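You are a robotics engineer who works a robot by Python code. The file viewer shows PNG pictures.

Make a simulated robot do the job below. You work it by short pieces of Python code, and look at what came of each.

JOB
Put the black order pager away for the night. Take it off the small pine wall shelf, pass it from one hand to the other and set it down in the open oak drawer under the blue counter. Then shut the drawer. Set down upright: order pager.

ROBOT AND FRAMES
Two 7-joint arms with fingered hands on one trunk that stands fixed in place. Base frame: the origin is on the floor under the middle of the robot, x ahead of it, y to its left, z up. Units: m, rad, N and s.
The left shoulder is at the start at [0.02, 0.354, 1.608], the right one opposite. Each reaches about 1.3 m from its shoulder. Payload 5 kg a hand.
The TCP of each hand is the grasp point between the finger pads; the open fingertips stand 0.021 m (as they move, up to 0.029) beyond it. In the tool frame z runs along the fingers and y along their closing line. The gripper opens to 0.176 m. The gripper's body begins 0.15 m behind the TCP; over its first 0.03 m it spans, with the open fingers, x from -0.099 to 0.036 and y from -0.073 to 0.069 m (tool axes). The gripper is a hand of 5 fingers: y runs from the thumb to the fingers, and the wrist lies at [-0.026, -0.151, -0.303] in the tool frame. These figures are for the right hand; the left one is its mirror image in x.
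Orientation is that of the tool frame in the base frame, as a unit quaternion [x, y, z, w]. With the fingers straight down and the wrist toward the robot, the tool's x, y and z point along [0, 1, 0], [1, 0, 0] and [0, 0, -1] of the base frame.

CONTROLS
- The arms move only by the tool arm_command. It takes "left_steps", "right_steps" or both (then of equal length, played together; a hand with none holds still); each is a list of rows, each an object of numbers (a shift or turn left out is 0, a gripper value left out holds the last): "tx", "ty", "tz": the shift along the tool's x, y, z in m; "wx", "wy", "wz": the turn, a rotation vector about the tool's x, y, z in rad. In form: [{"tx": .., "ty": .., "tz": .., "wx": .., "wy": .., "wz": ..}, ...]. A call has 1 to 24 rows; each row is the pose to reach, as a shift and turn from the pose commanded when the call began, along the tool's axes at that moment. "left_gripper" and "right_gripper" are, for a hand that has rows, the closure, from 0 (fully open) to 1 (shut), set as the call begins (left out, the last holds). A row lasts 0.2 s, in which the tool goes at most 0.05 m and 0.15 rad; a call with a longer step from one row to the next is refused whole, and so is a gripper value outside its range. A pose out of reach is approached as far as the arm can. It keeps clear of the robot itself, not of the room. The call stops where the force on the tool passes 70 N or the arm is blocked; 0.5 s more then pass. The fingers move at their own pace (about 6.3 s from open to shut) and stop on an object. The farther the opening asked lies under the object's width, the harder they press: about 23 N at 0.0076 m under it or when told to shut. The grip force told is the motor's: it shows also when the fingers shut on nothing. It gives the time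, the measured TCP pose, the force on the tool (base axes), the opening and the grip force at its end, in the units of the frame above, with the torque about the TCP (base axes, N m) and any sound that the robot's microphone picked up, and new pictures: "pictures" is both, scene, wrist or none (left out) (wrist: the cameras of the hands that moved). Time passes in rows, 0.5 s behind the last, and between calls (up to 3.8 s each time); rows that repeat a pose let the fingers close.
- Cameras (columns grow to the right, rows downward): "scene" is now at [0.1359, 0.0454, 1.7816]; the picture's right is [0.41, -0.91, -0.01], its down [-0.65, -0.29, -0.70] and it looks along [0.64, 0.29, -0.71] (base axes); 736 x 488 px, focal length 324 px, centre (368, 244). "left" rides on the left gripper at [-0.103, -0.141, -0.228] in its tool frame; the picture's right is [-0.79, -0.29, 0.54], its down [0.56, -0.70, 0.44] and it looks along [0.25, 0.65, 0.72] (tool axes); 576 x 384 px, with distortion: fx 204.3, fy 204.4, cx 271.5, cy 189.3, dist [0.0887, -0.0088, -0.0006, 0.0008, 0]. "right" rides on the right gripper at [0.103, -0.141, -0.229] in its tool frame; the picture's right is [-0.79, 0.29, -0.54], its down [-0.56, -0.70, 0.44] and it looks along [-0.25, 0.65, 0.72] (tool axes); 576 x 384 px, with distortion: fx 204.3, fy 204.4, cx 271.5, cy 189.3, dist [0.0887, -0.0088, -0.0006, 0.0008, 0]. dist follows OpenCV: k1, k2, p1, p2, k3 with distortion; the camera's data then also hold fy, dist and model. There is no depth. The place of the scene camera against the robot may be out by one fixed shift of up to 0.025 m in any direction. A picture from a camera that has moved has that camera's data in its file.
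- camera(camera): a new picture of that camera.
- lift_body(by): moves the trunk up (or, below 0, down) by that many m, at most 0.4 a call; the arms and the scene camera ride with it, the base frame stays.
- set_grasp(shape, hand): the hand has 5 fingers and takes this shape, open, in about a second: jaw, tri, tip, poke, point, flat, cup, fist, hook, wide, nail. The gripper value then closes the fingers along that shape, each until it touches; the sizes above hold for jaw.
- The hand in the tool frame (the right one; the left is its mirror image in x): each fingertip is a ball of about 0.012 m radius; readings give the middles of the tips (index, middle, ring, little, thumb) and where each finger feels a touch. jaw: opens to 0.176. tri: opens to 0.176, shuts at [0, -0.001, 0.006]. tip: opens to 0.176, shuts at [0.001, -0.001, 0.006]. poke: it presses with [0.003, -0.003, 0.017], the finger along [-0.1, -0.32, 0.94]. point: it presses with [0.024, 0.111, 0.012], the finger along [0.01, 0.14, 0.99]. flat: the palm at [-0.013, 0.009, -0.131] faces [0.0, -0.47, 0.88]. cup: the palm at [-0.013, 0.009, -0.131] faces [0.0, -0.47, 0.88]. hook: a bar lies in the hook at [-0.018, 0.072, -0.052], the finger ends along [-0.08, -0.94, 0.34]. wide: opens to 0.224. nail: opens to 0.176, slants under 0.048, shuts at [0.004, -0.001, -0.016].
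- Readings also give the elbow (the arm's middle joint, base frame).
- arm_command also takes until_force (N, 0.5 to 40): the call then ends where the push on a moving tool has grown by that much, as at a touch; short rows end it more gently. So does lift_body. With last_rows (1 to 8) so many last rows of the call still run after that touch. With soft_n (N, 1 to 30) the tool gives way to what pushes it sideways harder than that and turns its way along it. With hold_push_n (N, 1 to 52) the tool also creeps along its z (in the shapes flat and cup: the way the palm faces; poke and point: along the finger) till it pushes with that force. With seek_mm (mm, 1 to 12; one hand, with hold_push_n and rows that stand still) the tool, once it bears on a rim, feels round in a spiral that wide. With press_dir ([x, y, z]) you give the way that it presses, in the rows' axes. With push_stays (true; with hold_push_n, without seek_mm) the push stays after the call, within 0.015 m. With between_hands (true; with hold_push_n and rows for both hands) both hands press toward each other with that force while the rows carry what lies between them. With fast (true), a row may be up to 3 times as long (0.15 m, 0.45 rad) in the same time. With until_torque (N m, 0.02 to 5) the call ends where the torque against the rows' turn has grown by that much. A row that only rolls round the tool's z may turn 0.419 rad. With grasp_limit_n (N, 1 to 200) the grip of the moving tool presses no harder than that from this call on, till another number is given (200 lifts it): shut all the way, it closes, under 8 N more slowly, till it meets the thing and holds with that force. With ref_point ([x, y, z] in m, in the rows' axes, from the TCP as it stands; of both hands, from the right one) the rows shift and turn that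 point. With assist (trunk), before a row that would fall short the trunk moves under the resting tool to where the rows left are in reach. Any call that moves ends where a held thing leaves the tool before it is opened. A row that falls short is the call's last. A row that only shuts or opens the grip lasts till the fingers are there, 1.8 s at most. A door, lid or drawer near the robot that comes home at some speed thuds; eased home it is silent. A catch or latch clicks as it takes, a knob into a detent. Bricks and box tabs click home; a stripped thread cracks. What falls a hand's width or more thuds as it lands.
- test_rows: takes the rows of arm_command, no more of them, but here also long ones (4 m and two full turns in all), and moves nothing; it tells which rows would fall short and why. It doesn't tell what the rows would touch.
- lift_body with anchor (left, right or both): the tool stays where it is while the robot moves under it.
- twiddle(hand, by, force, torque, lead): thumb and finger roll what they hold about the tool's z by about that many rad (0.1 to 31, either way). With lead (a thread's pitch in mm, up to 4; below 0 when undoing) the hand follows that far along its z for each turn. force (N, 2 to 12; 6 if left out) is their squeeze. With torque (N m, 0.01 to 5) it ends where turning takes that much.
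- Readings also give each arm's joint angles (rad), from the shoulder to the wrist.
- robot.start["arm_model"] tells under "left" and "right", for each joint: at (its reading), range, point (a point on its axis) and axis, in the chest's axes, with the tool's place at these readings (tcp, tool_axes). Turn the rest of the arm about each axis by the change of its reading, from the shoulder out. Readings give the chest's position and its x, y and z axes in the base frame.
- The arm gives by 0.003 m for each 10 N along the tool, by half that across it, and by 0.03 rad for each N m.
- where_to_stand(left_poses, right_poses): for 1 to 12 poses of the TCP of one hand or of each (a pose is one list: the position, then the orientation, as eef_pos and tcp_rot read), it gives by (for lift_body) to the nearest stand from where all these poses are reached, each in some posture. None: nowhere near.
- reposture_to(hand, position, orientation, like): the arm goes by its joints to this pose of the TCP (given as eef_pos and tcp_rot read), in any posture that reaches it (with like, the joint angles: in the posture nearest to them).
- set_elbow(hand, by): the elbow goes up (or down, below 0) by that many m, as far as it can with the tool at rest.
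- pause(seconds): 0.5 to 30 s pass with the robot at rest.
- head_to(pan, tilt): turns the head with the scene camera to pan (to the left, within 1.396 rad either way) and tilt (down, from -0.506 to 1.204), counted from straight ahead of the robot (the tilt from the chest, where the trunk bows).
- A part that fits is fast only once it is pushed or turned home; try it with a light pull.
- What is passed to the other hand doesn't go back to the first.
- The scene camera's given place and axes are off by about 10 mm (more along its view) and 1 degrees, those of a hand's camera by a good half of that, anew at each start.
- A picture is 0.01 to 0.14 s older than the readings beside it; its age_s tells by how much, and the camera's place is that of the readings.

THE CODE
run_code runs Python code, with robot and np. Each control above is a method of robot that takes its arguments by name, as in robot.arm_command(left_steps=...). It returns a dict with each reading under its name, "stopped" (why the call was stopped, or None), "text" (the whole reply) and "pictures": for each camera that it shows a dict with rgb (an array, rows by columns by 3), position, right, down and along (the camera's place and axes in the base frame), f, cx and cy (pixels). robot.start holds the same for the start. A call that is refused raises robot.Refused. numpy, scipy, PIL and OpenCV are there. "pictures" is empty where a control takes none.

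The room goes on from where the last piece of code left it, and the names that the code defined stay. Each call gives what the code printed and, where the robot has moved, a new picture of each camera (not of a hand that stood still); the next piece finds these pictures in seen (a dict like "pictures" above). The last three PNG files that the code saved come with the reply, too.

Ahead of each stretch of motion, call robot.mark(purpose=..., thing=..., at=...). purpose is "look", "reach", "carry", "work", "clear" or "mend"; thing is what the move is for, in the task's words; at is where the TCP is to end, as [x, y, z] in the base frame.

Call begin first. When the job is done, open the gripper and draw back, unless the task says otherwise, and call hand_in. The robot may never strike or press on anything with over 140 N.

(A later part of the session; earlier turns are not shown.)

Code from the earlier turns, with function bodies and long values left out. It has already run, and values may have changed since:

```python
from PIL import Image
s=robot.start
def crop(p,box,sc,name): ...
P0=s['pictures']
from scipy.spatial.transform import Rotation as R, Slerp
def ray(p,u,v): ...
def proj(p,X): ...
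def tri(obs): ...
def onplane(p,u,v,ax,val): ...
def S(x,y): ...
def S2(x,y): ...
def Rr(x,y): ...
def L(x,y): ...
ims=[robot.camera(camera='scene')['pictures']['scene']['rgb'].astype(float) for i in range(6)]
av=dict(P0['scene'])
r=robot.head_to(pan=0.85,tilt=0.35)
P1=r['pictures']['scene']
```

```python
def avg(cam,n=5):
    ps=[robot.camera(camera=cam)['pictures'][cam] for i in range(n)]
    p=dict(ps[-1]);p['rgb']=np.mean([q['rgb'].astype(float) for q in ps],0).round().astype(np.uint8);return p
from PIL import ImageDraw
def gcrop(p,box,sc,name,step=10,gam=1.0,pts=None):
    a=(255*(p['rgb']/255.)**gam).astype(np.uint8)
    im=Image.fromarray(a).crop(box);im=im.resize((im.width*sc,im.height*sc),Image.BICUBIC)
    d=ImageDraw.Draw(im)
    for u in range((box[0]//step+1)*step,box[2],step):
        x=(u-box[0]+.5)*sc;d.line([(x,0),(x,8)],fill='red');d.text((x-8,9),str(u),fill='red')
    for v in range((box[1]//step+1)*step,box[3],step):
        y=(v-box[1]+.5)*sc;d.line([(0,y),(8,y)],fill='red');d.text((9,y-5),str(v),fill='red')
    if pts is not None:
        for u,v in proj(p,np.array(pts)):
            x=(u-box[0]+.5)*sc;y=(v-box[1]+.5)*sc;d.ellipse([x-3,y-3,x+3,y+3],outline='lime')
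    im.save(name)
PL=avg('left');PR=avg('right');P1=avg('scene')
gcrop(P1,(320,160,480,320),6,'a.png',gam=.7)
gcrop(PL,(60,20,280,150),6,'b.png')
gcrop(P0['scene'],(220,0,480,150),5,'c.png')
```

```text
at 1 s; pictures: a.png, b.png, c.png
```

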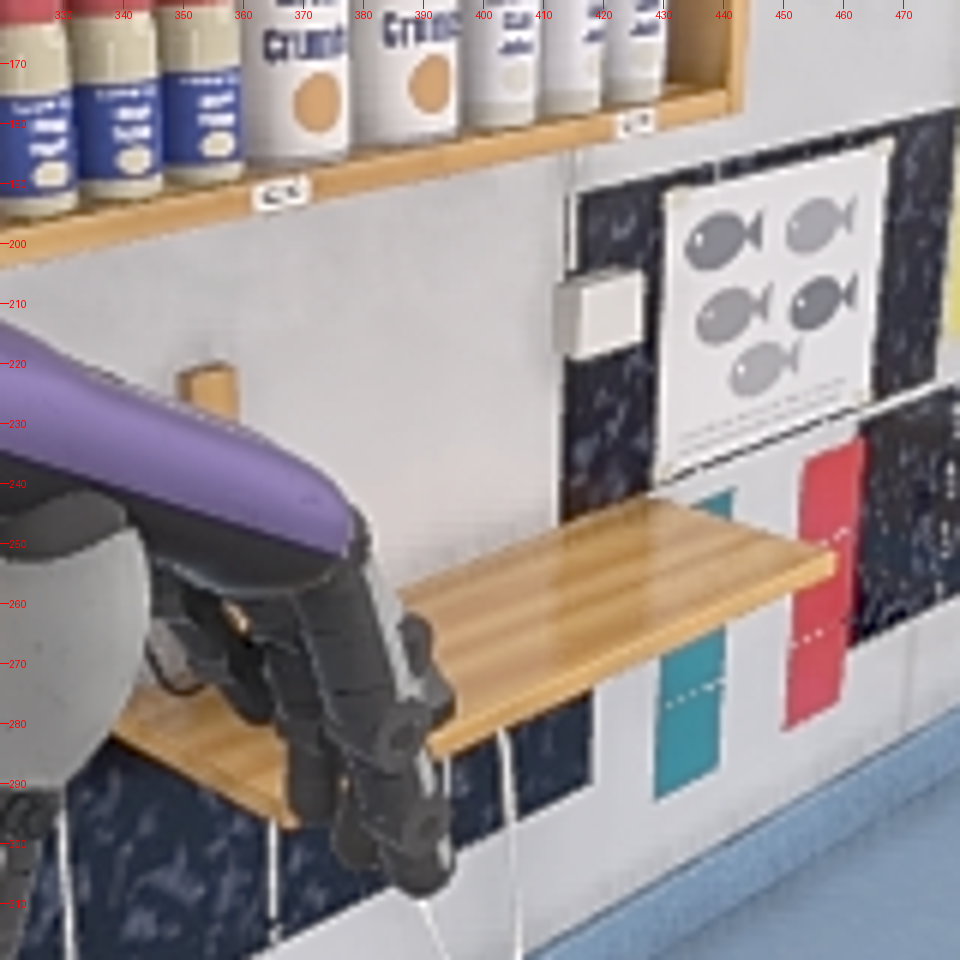

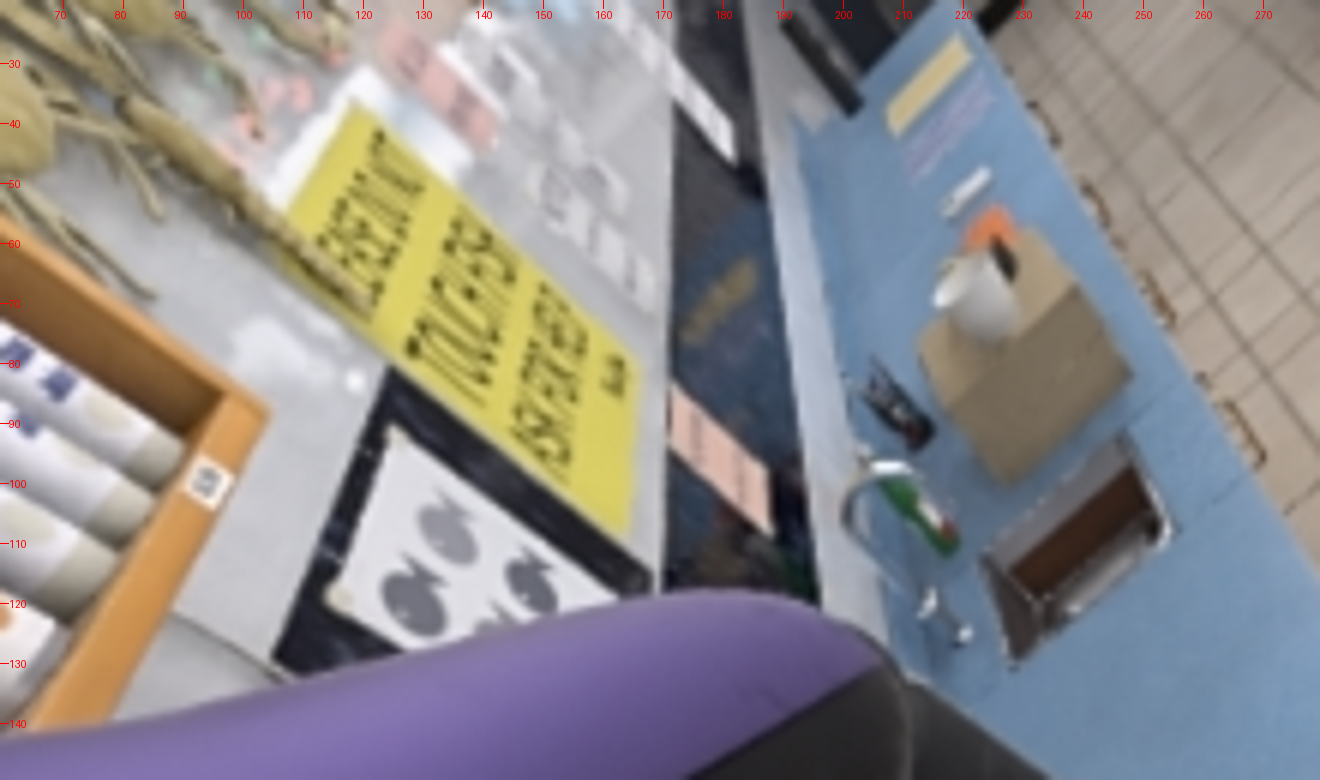

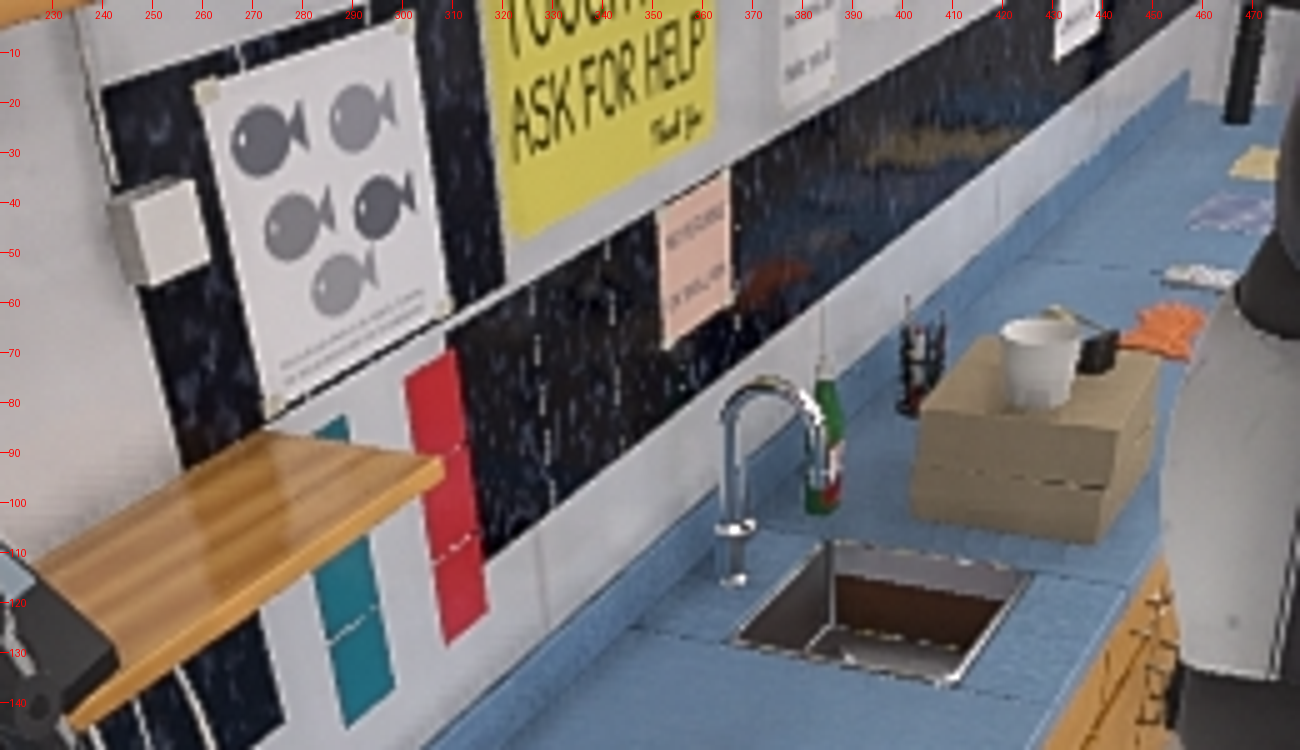

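```python
from scipy.optimize import least_squares
Ps=P0['scene']
print([onplane(*S(*q),2,0) for q in [(813,402),(790,22)]])
print([onplane(*Rr(*q),2,0) for q in [(1030,352),(897,277),(712,812),(510,735)]])
print([onplane(*L(*q),2,0) for q in [(680,28),(768,610),(565,695),(33,35)]])
print([onplane(Ps,*q,2,0) for q in [(500.5,355),(513,279.5)]])
print([onplane(P0['right'],q[0]/2.5,q[1]/2.5,2,0) for q in [(580,603),(485,797)]])
print([onplane(P0['left'],q[0]/2.5,q[1]/2.5,2,0) for q in [(1160,342),(1318,547)]])
gcrop(Ps,(400,200,560,440),4,'a.png')
gcrop(PR,(160,0,280,100),9,'b.png')
gcrop(PR,(140,130,290,340),5,'c.png')
```

```text
[array([1.2195, 0.1132, 0.    ]), array([1.8198, 0.324 , 0.    ])]
[array([1.1897, 0.1333, 0.    ]), array([1.1896, 0.3321, 0.    ]), array([0.5884, 0.1278, 0.    ]), array([0.5851, 0.3307, 0.    ])]
[array([ 1.1913, -0.2585,  0.    ]), array([0.5883, 0.1336, 0.    ]), array([0.5893, 0.3354, 0.    ]), array([1.7949, 0.3474, 0.    ])]
[array([ 1.2237, -0.2921,  0.    ]), array([ 1.8261, -0.2898,  0.    ])]
[array([ 1.1935, -0.274 ,  0.    ]), array([ 0.5881, -0.2687,  0.    ])]
[array([ 1.1894, -0.4624,  0.    ]), array([ 0.5871, -0.2612,  0.    ])]
at 1 s; pictures: a.png, b.png, c.png
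```

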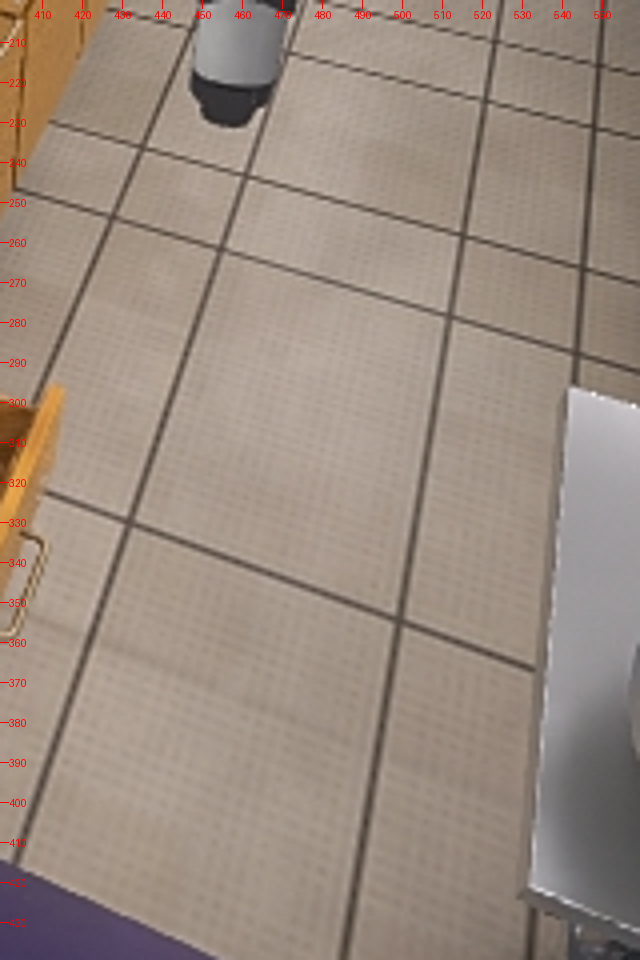

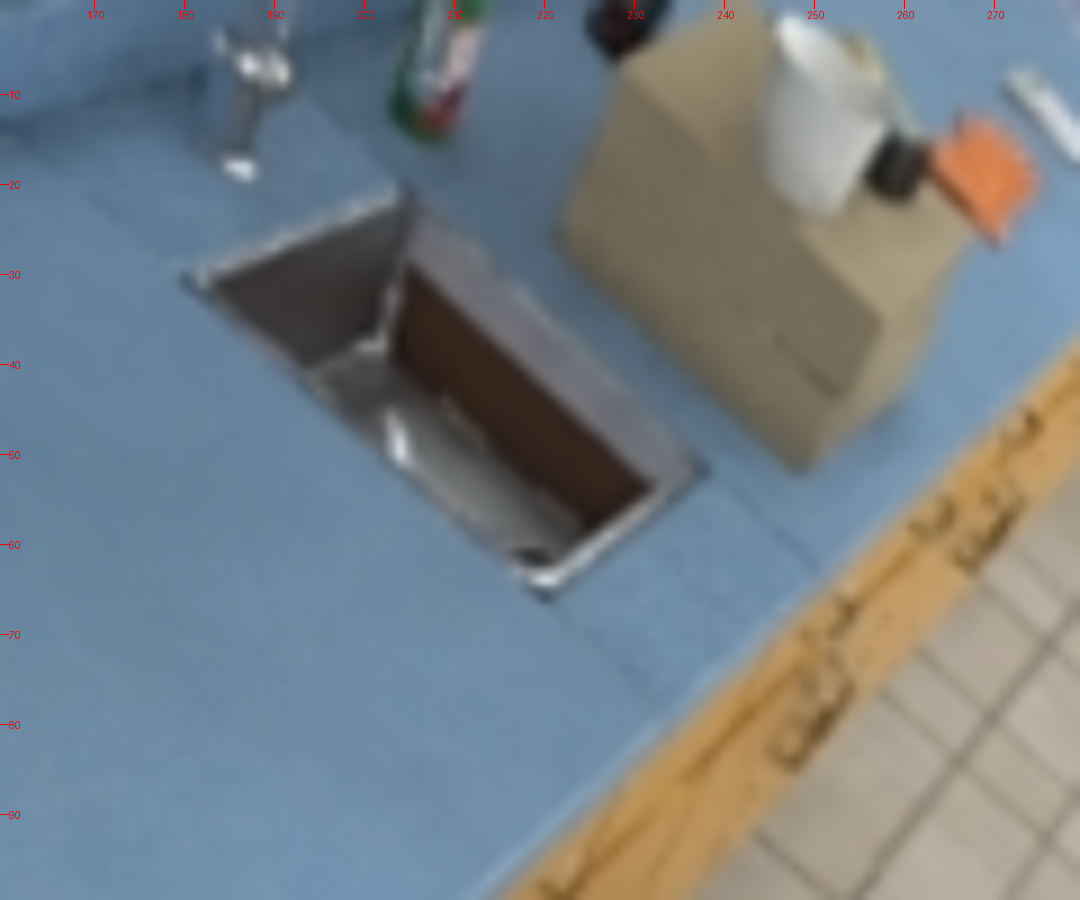

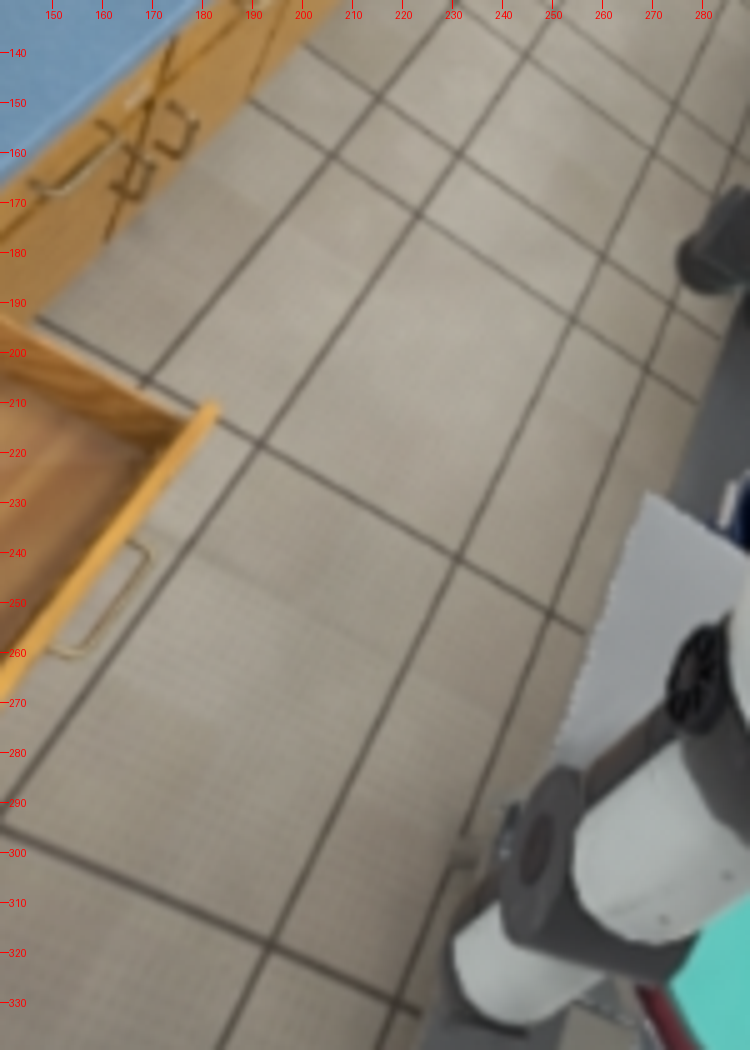

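```python
for p in (Ps,P1): p['cam']='scene'
for p in (P0['left'],PL): p['cam']='left'
for p in (P0['right'],PR): p['cam']='right'
PL0,PR0=P0['left'],P0['right']
OBS={
 'w_f1':[(Ps,271.5,27.3),(P1,438.3,199.7),(PL,128.2,119.8)],
 'w_f2':[(Ps,290.5,23),(P1,455,197),(PL,134.3,107.8)],
 'w_f4':[(Ps,295.3,41),(P1,455.5,210),(PL,147.8,116.8)],
 'w_y':[(Ps,323,47.5),(P1,476.5,216.5),(PL,164,109.5)],
 'w_p1':[(Ps,350.7,41.3),(PL,171,94)],
 'w_p2':[(Ps,352.3,69.5),(PL,188.5,109.5)],
 'w_blk':[(Ps,240.2,17),(P1,416,191.5),(PL,104.7,129)],
 'tag':[(P1,425.3,180.3),(PL,94,100)],
 'cab':[(P1,443.5,178),(PL,104.5,88)],
 'c_s1':[(Ps,366,127.5),(PL,228,131),(PR,179.5,30.7)],
 'c_s2':[(Ps,410.5,136.5),(PL,255,109),(PR,220,66.5)],
 'c_box':[(Ps,438.5,108),(PL,248.5,82),(PR,248.5,52.3)],
 'c_stain':[(Ps,303.8,260.3),(PR0,63,149.5),(PL0,299.3,221),(P1,418.5,420)],
 'd_ff':[S(722,233),Rr(975,308),L(380,116)],
 'd_fn':[S(553,645),Rr(632,760),L(768,482)],
 'd_fb':[S(553,728),Rr(626,782),L(760,547)],
 'd_sf':[S(694,263),Rr(945,327),L(383,155)],
 'd_sn':[S(545,622),Rr(636,715),L(708,472)],
 'd_fl':[S(660,330),Rr(900,365),L(395,222)],
 'd_hf':[S(707,428),Rr(900,487),L(553,243)],
 'd_hn':[S(660,545),Rr(812,610),L(657,335)],
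 'table':[(Ps,541.3,296.3),(PR,268.7,227.7),(PL0,1148/2.5,205/2.5)],
 'teal':[(Ps,641,396),(PR0,298,318)],
 'w_shb':[(Ps,272.3,85.6),(P1,427.7,241.8)],
 'shf':[(Ps,308,91.3),(P1,458.6,251.5)],
 'rod':[S2(660,685),(PR0,138/5-.5,243/5-.5),(P1,401,338.5)],
}
GRID=[((1,0),S(813,402)),((2,1/3),S(790,22)),((2,0),(Ps,455,262)),((1,-2/3),(Ps,499.5,355)),((2,-2/3),(Ps,512,278.5)),((2,-1),(Ps,544,288)),
 ((1,0),Rr(1030,352)),((1,1/3),Rr(897,277)),((0,0),Rr(712,812)),((0,1/3),Rr(510,735)),((1,-2/3),(PR,231,241)),((0,-2/3),(PR,193.5,318.7)),((2,0),(PR,223.2,172.5)),((2,-2/3),(PR,254.3,193.5)),((1,-1),(PR,249.7,252.3)),
 ((1,-2/3),L(680,28)),((0,0),L(768,610)),((0,1/3),L(565,695)),((2,1/3),L(33,35)),((1,-1),(PL0,1160/2.5-.3,342/2.5-.3)),((0,-2/3),(PL0,1318/2.5-.3,547/2.5-.3))]
KNOWN=[]  # (X, obs, sigma px)
CAMS=['scene','left','right']
def corr(p,e):
    B=np.stack([p['right'],p['down'],p['along']],1)
    q=dict(p);q['position']=p['position']+B@e[:3]
    if p['cam']=='scene': q['position']=q['position']+e[6:9]
    B2=B@R.from_rotvec(e[3:6]).as_matrix();q['right'],q['down'],q['along']=B2.T
    return q
def BA(extra=None):
    names=list(OBS)
    X0=[tri(OBS[n])[0] if not n.startswith('w_') else onplane(*OBS[n][0],1,1.1) for n in names]
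    x0=np.concatenate([np.zeros(21),[0.588,0.133,0.6,0,1.1,0.73],np.ravel(X0)])
    def un(x): return {'scene':np.r_[x[:6],x[18:21]],'left':x[6:12],'right':x[12:18]}
    def f(x):
        E=un(x);res=[x[:3]/[.007,.007,.012],x[3:6]/.012,x[6:9]/.004,x[9:12]/.007,x[12:15]/.004,x[15:18]/.007,x[18:21]/.012,[x[24]/.003]]
        cache={}
        def C(p):
            if id(p) not in cache: cache[id(p)]=corr(p,E[p['cam']])
            return cache[id(p)]
        X=dict(zip(names,x[27:].reshape(-1,3)))
        for n in names:
            for p,u,v in OBS[n]: res.append((proj(C(p),X[n])[0]-[u,v])/.6)
            if n.startswith('w_'): res.append([(X[n][1]-x[25])/.004])
            if n.startswith('c_'): res.append([(X[n][2]-x[26])/.003])
        for (i,j),(p,u,v) in GRID:
            G=np.array([x[21]+x[23]*(i-j*x[24]),x[22]+x[23]*(j+i*x[24]),0]);res.append((proj(C(p),G)[0]-[u,v])/.5)
        for G,(p,u,v),sg in KNOWN: res.append((proj(C(p),G)[0]-[u,v])/sg)
        res.append([(X['shf'][2]-X['w_shb'][2])/.001])
        if extra: res.append(extra(X))
        return np.concatenate(res)
    o=least_squares(f,x0,loss='soft_l1');x=o.x
    print('cost',o.cost,'glob',x[21:27]);E=un(x);print(E)
    return E,dict(zip(names,x[27:].reshape(-1,3)))
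E,X=BA()
for n in X: print(n,X[n])
def C(p): return corr(p,E[p['cam']])
def tips(r,h): return np.array(r[h+'_eef_pos'])+R.from_quat(r[h+'_tcp_rot']).apply(r[h+'_fingertips'])
gcrop(C(Ps),(100,80,570,250),3,'a.png',step=20,pts=np.vstack([tips(s,'left'),tips(s,'right')]))
```

```text
cost 30.381688734811796 glob [0.5875 0.1256 0.6022 0.0007 1.1006 0.745 ]
{'scene': array([-0.0024,  0.0016, -0.0041,  0.0006, -0.0031,  0.0141, -0.012 ,
       -0.0005, -0.004 ]), 'left': array([ 0.0013,  0.0012,  0.0038,  0.0034,  0.0066, -0.0021]), 'right': array([ 0.0025, -0.0016, -0.0025, -0.0013,  0.0014, -0.0007])}
w_f1 [1.4628 1.1003 1.4485]
w_f2 [1.6094 1.0998 1.4377]
w_f4 [1.6245 1.1005 1.3622]
w_y [1.8679 1.1009 1.2739]
w_p1 [2.2212 1.1008 1.2246]
w_p2 [2.2245 1.1007 1.0581]
w_blk [1.2862 1.1007 1.5164]
tag [1.117  0.9132 1.6138]
cab [1.2533 0.9255 1.6038]
c_s1 [2.0798 0.9492 0.7451]
c_s2 [2.0731 0.6167 0.7446]
c_box [2.582  0.5612 0.7454]
c_stain [0.8506 0.6884 0.7448]
d_ff [0.8909 0.204  0.6939]
d_fn [0.5296 0.2035 0.6938]
d_fb [0.5313 0.2011 0.5427]
d_sf [0.8733 0.2175 0.6682]
d_sn [0.5537 0.2184 0.6664]
d_fl [0.8568 0.2317 0.5855]
d_hf [0.7586 0.1672 0.626 ]
d_hn [0.657  0.168  0.6256]
table [ 1.0491 -0.2538  0.7401]
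teal [ 0.6381 -0.4252  0.9588]
w_shb [1.388  1.1008 1.2331]
shf [1.3871 0.9086 1.2331]
rod [1.1551 1.0662 0.762 ]
at 1 s; pictures: a.png
```

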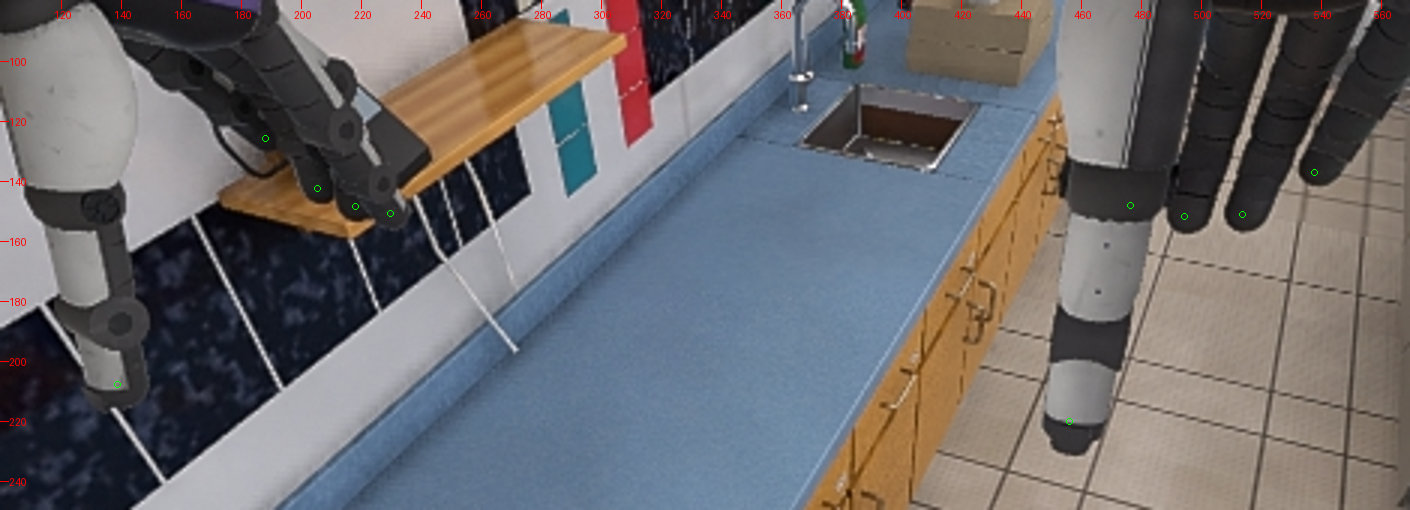

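```python
AM=s['arm_model']
def fk(h,q,cp,ca):
    m=AM[h];T=np.eye(3);t=np.zeros(3);pts=[];axs=[]
    for i in range(7):
        p=np.array(m['point'][i]);a=np.array(m['axis'][i]);a=a/np.linalg.norm(a)
        pts.append(T@p+t);axs.append(T@a)
        Ri=R.from_rotvec(a*(q[i]-m['at'][i])).as_matrix()
        t=t+T@(p-Ri@p);T=T@Ri
    B=np.array(ca).T
    return cp+B@(T@np.array(m['tcp'])+t),B@T@np.array(m['tool_axes']).T,cp+np.array(pts)@B.T,np.array(axs)@B.T
for h in ('left','right'):
    o=fk(h,r[h+'_joint angles'],np.array(r['chest position']),r['chest axes']);print(o[0],r[h+'_eef_pos']);print(o[1]);print(o[2])
def ori(yaw,pitch=0,roll=0):
    # yaw of tool y (deg), pitch: tool z raised from straight down toward heading, roll about heading
    R0=np.array([[0,1,0],[1,0,0],[0,0,-1]]).T
    return (R.from_euler('z',yaw,degrees=True)*R.from_euler('x',roll,degrees=True)*R.from_euler('y',-pitch,degrees=True)*R.from_matrix(R0))
def pose(p,o): return list(map(float,p))+list(map(float,o.as_quat()))
for yaw in (0,45,90):
    print(yaw,robot.where_to_stand(right_poses=[pose([.71,.35,.59],ori(yaw))])['text'])
print(robot.where_to_stand(right_poses=[pose([.62,.48,.65],ori(70,45))])['text'])
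print(robot.where_to_stand(left_poses=[pose([.92,.93,1.27],ori(50,45))],right_poses=[pose([.71,.35,.59],ori(45))])['text'])
print(onplane(C(P1),354,221,1,1.08),onplane(C(Ps),188,138,2,1.235))
print([onplane(C(PL),u,383,1,1.1) for u in (0,100,150,220)])
```

```text
[0.4194 0.5462 1.4677] [0.4388, 0.5476, 1.4617]
[[-0.0047  0.9999  0.013 ]
 [ 1.      0.0048 -0.0078]
 [-0.0078  0.013  -0.9999]]
[[ 0.0209  0.2675  1.608 ]
 [ 0.0209  0.3533  1.6081]
 [-0.0358  0.486   1.6481]
 [-0.1352  0.8056  1.7548]
 [ 0.0053  0.7499  1.7703]
 [ 0.2647  0.5741  1.7681]
 [ 0.2984  0.5739  1.7247]]
[0.5367 0.0714 1.5105] [0.5578, 0.0731, 1.5025]
[[ 0.0004  0.9999  0.0142]
 [ 1.     -0.0004 -0.0012]
 [-0.0012  0.0142 -0.9999]]
[[ 0.0207 -0.2692  1.608 ]
 [ 0.0207 -0.355   1.608 ]
 [ 0.1582 -0.3808  1.6616]
 [ 0.483  -0.4051  1.7933]
 [ 0.4725 -0.2543  1.8089]
 [ 0.3816  0.0456  1.811 ]
 [ 0.4154  0.0454  1.7675]]
0 by: -0.7
45 by: -0.7
90 by: -0.7
by: -0.6
by: -0.6
[0.884 1.08  1.461] [0.8454 1.0771 1.235 ]
[array([0.4608, 1.1   , 1.4955]), array([0.43  , 1.1   , 1.3402]), array([0.4084, 1.1   , 1.2243]), array([0.3668, 1.1   , 0.9798])]
at 1 s; pictures: scene
```

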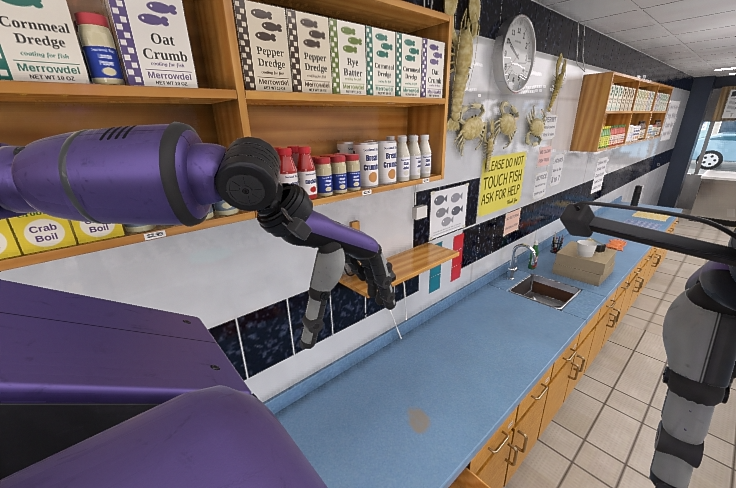

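```python
LOG=[]
def show(r,full=False):
    global cur
    cur=r;LOG.append(r)
    print('t',r['time'],'stopped',r['stopped'])
    for h in ('left','right'):
        print(h,r[h+'_eef_pos'],r[h+'_tcp_rot'],'F',r[h+'_wrist_force'],'T',r[h+'_torque'],'open',r[h+'_opening'],'grip',r[h+'_grip_force'],'\n   q',r[h+'_joint angles'],'elb',r[h+'_elbow'])
    print('chest',r['chest position'],r['chest axes'][0],r['trunk travel left (down, up)'])
    for k in r:
        if k not in s: print(k,r[k])
robot.mark(purpose='reach',thing='black order pager',at=[0.44,0.548,1.16])
show(robot.lift_body(by=-0.3))
```

```text
t 5.5 stopped None
left [0.4401, 0.5484, 1.1617] [0.705, 0.71, -0.003, 0.002] F [0.1, 0.2, -0.2] T [-0.03, -0.03, 0.0] open 0.1761 grip 0.1 
   q [0.913, 2.145, -0.592, 2.527, 1.665, -0.929, 0.702] elb [-0.1471, 0.7856, 1.4948]
right [0.5569, 0.0721, 1.2022] [0.707, 0.707, -0.001, 0.001] F [0.7, 0.0, -1.0] T [-0.02, 0.0, 0.0] open 0.1757 grip 0.0 
   q [2.0, 0.171, -1.456, 2.023, -1.785, 1.747, -1.325] elb [0.4898, -0.402, 1.4981]
chest [0.0285, 0.0009, 1.3077] [0.9985, -0.0003, -0.055] [-0.466, 0.335]
at 5 s; pictures: scene, right, left
```

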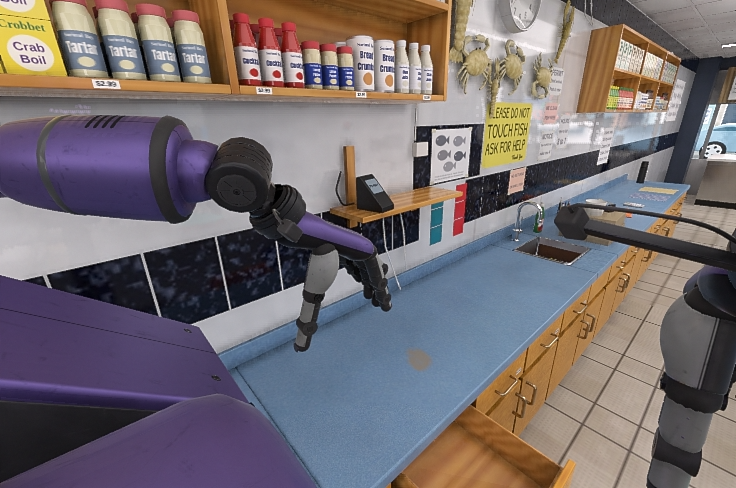

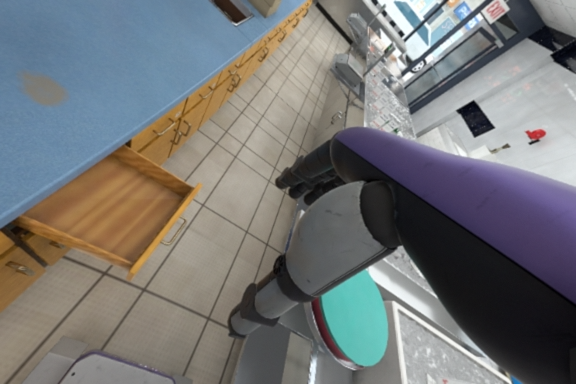

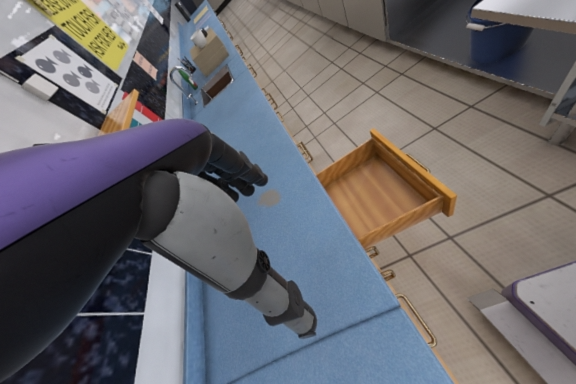

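```python
def avg(cam,n=6):
    ps=[robot.camera(camera=cam)['pictures'][cam] for i in range(n)]
    p=dict(ps[-1]);p['rgb']=np.mean([q['rgb'].astype(float) for q in ps],0).round().astype(np.uint8);p['cam']=cam;return p
P2=avg('scene');PL2=avg('left');PR2=avg('right')
gcrop(P2,(320,135,420,235),10,'a.png',gam=.6)
gcrop(P2,(480,90,700,280),5,'b.png',gam=.8)
gcrop(PR2,(0,0,576,384),2,'c.png',step=50)
```

```text
at 5 s; pictures: a.png, b.png, c.png
```

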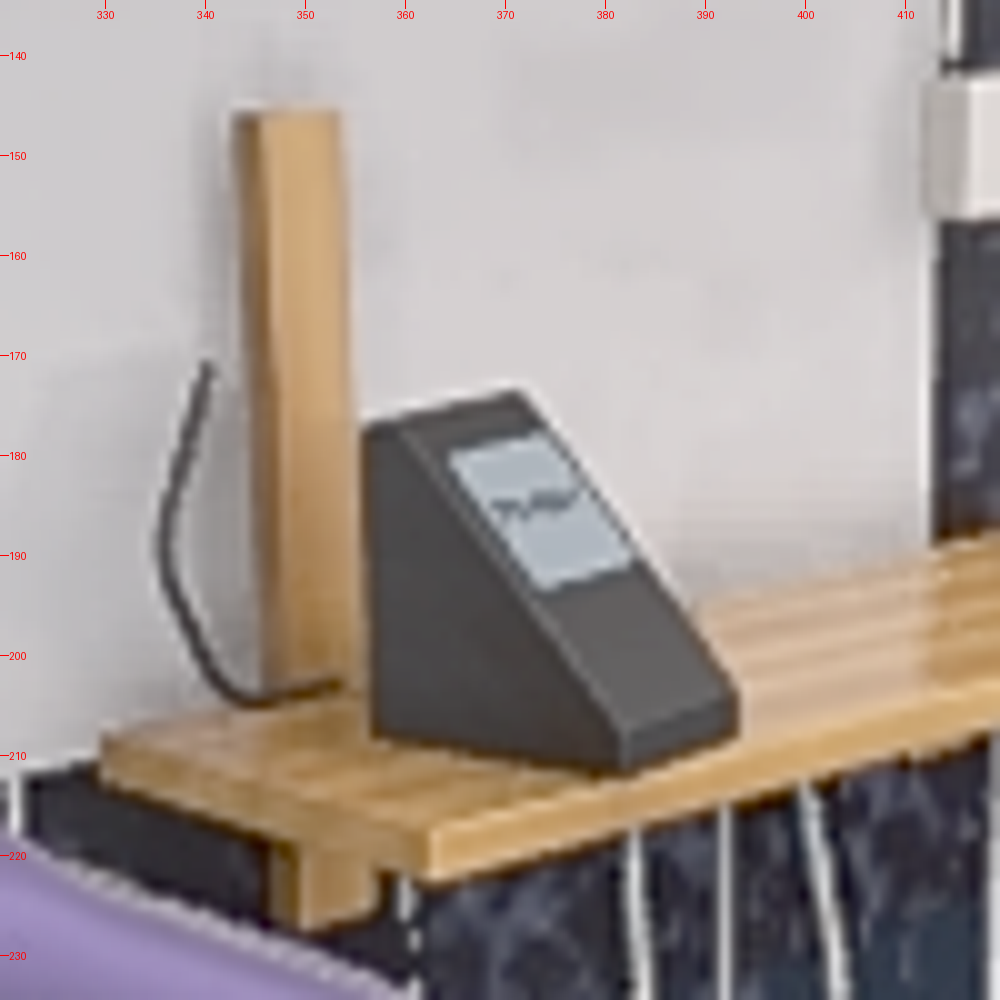

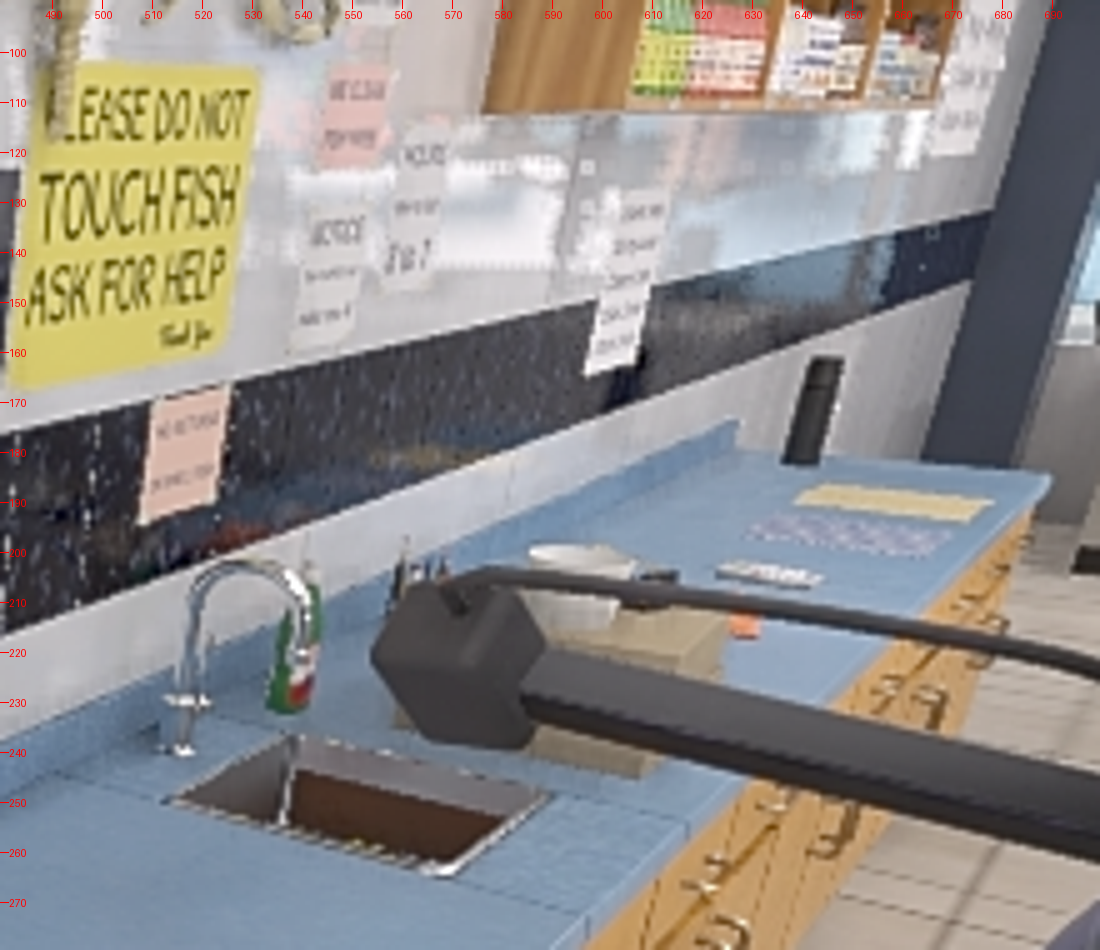

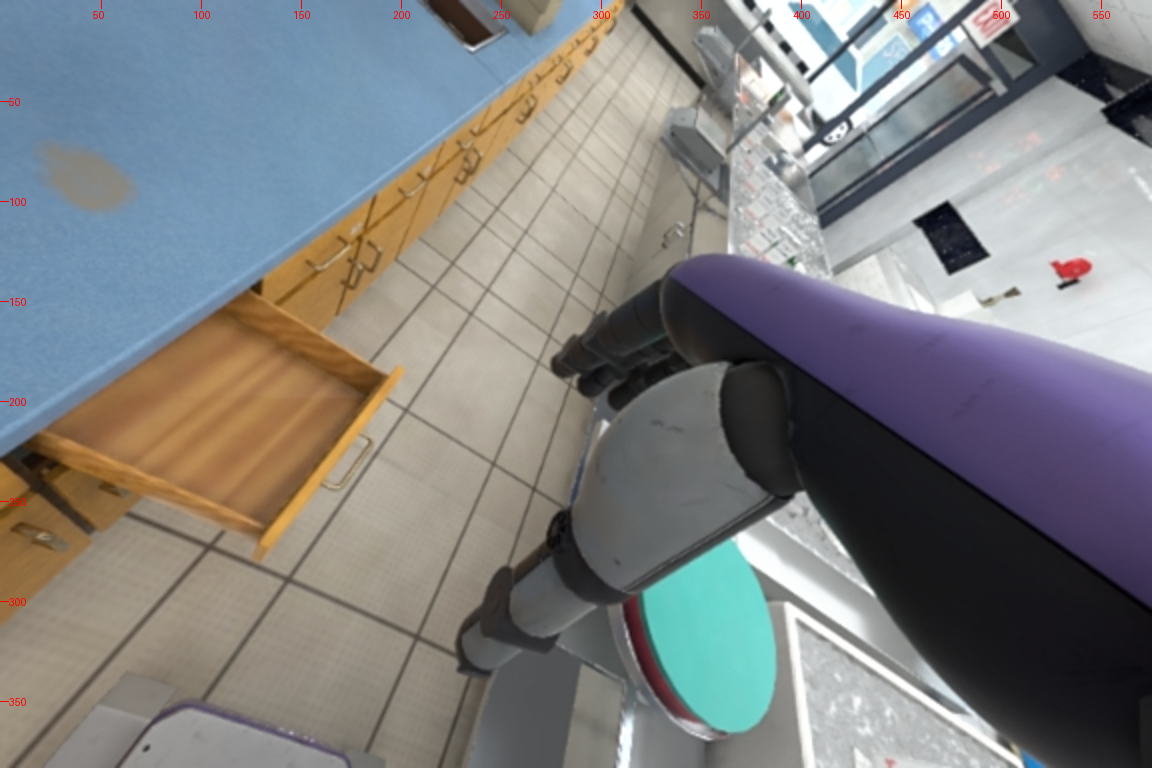

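```python
gcrop(PR2,(0,130,220,290),6,'a.png',gam=.8)
gcrop(PL2,(300,120,470,270),7,'b.png',gam=.8)
gcrop(P2,(380,340,600,488),6,'c.png',gam=.8)
for n,q in dict(bl=(356.8,208.2),fl=(381.6,211.7),fr=(393.3,207.7),shn=(362.5,217.3),shb=(330,208.3)).items(): print(n,onplane(C(P2),*q,2,1.233))
print(tri([(C(P2),393.4,203.7),(C(Ps),160+907/11-.5,90+430/11-.5)]))
print(tri([(C(P2),393.3,207.7),(C(Ps),160+922/11-.5,90+478/11-.5)]))
print(tri([(C(P2),383,190.2),(C(Ps),160+738/11-.5,90+290/11-.5)]))
print(tri([(C(P2),362.5,217.3),(C(Ps),160+613/11-.5,90+708/11-.5)]))
print(tri([(C(P2),330,208.3),(C(Ps),160+138/11-.5,90+600/11-.5)]))
print(tri([(C(P2),344,204.3),(C(Ps),160+305/11-.5,90+537/11-.5)]))
```

```text
bl [0.8578 1.0117 1.233 ]
fl [0.8864 0.9079 1.233 ]
fr [0.9558 0.9179 1.233 ]
shn [0.7921 0.9018 1.233 ]
shb [0.7875 1.0847 1.233 ]
(array([0.9576, 0.9212, 1.2475]), [0.0015, 0.0015])
(array([0.9525, 0.9163, 1.2341]), [0.0012, 0.0012])
(array([0.9406, 0.9579, 1.2954]), [0.001, 0.001])
(array([0.8067, 0.92  , 1.2265]), [0.0005, 0.0005])
(array([0.8045, 1.1134, 1.225 ]), [0.0021, 0.0021])
(array([0.8291, 1.0549, 1.2461]), [0.0021, 0.0021])
at 5 s; pictures: a.png, b.png, c.png
```

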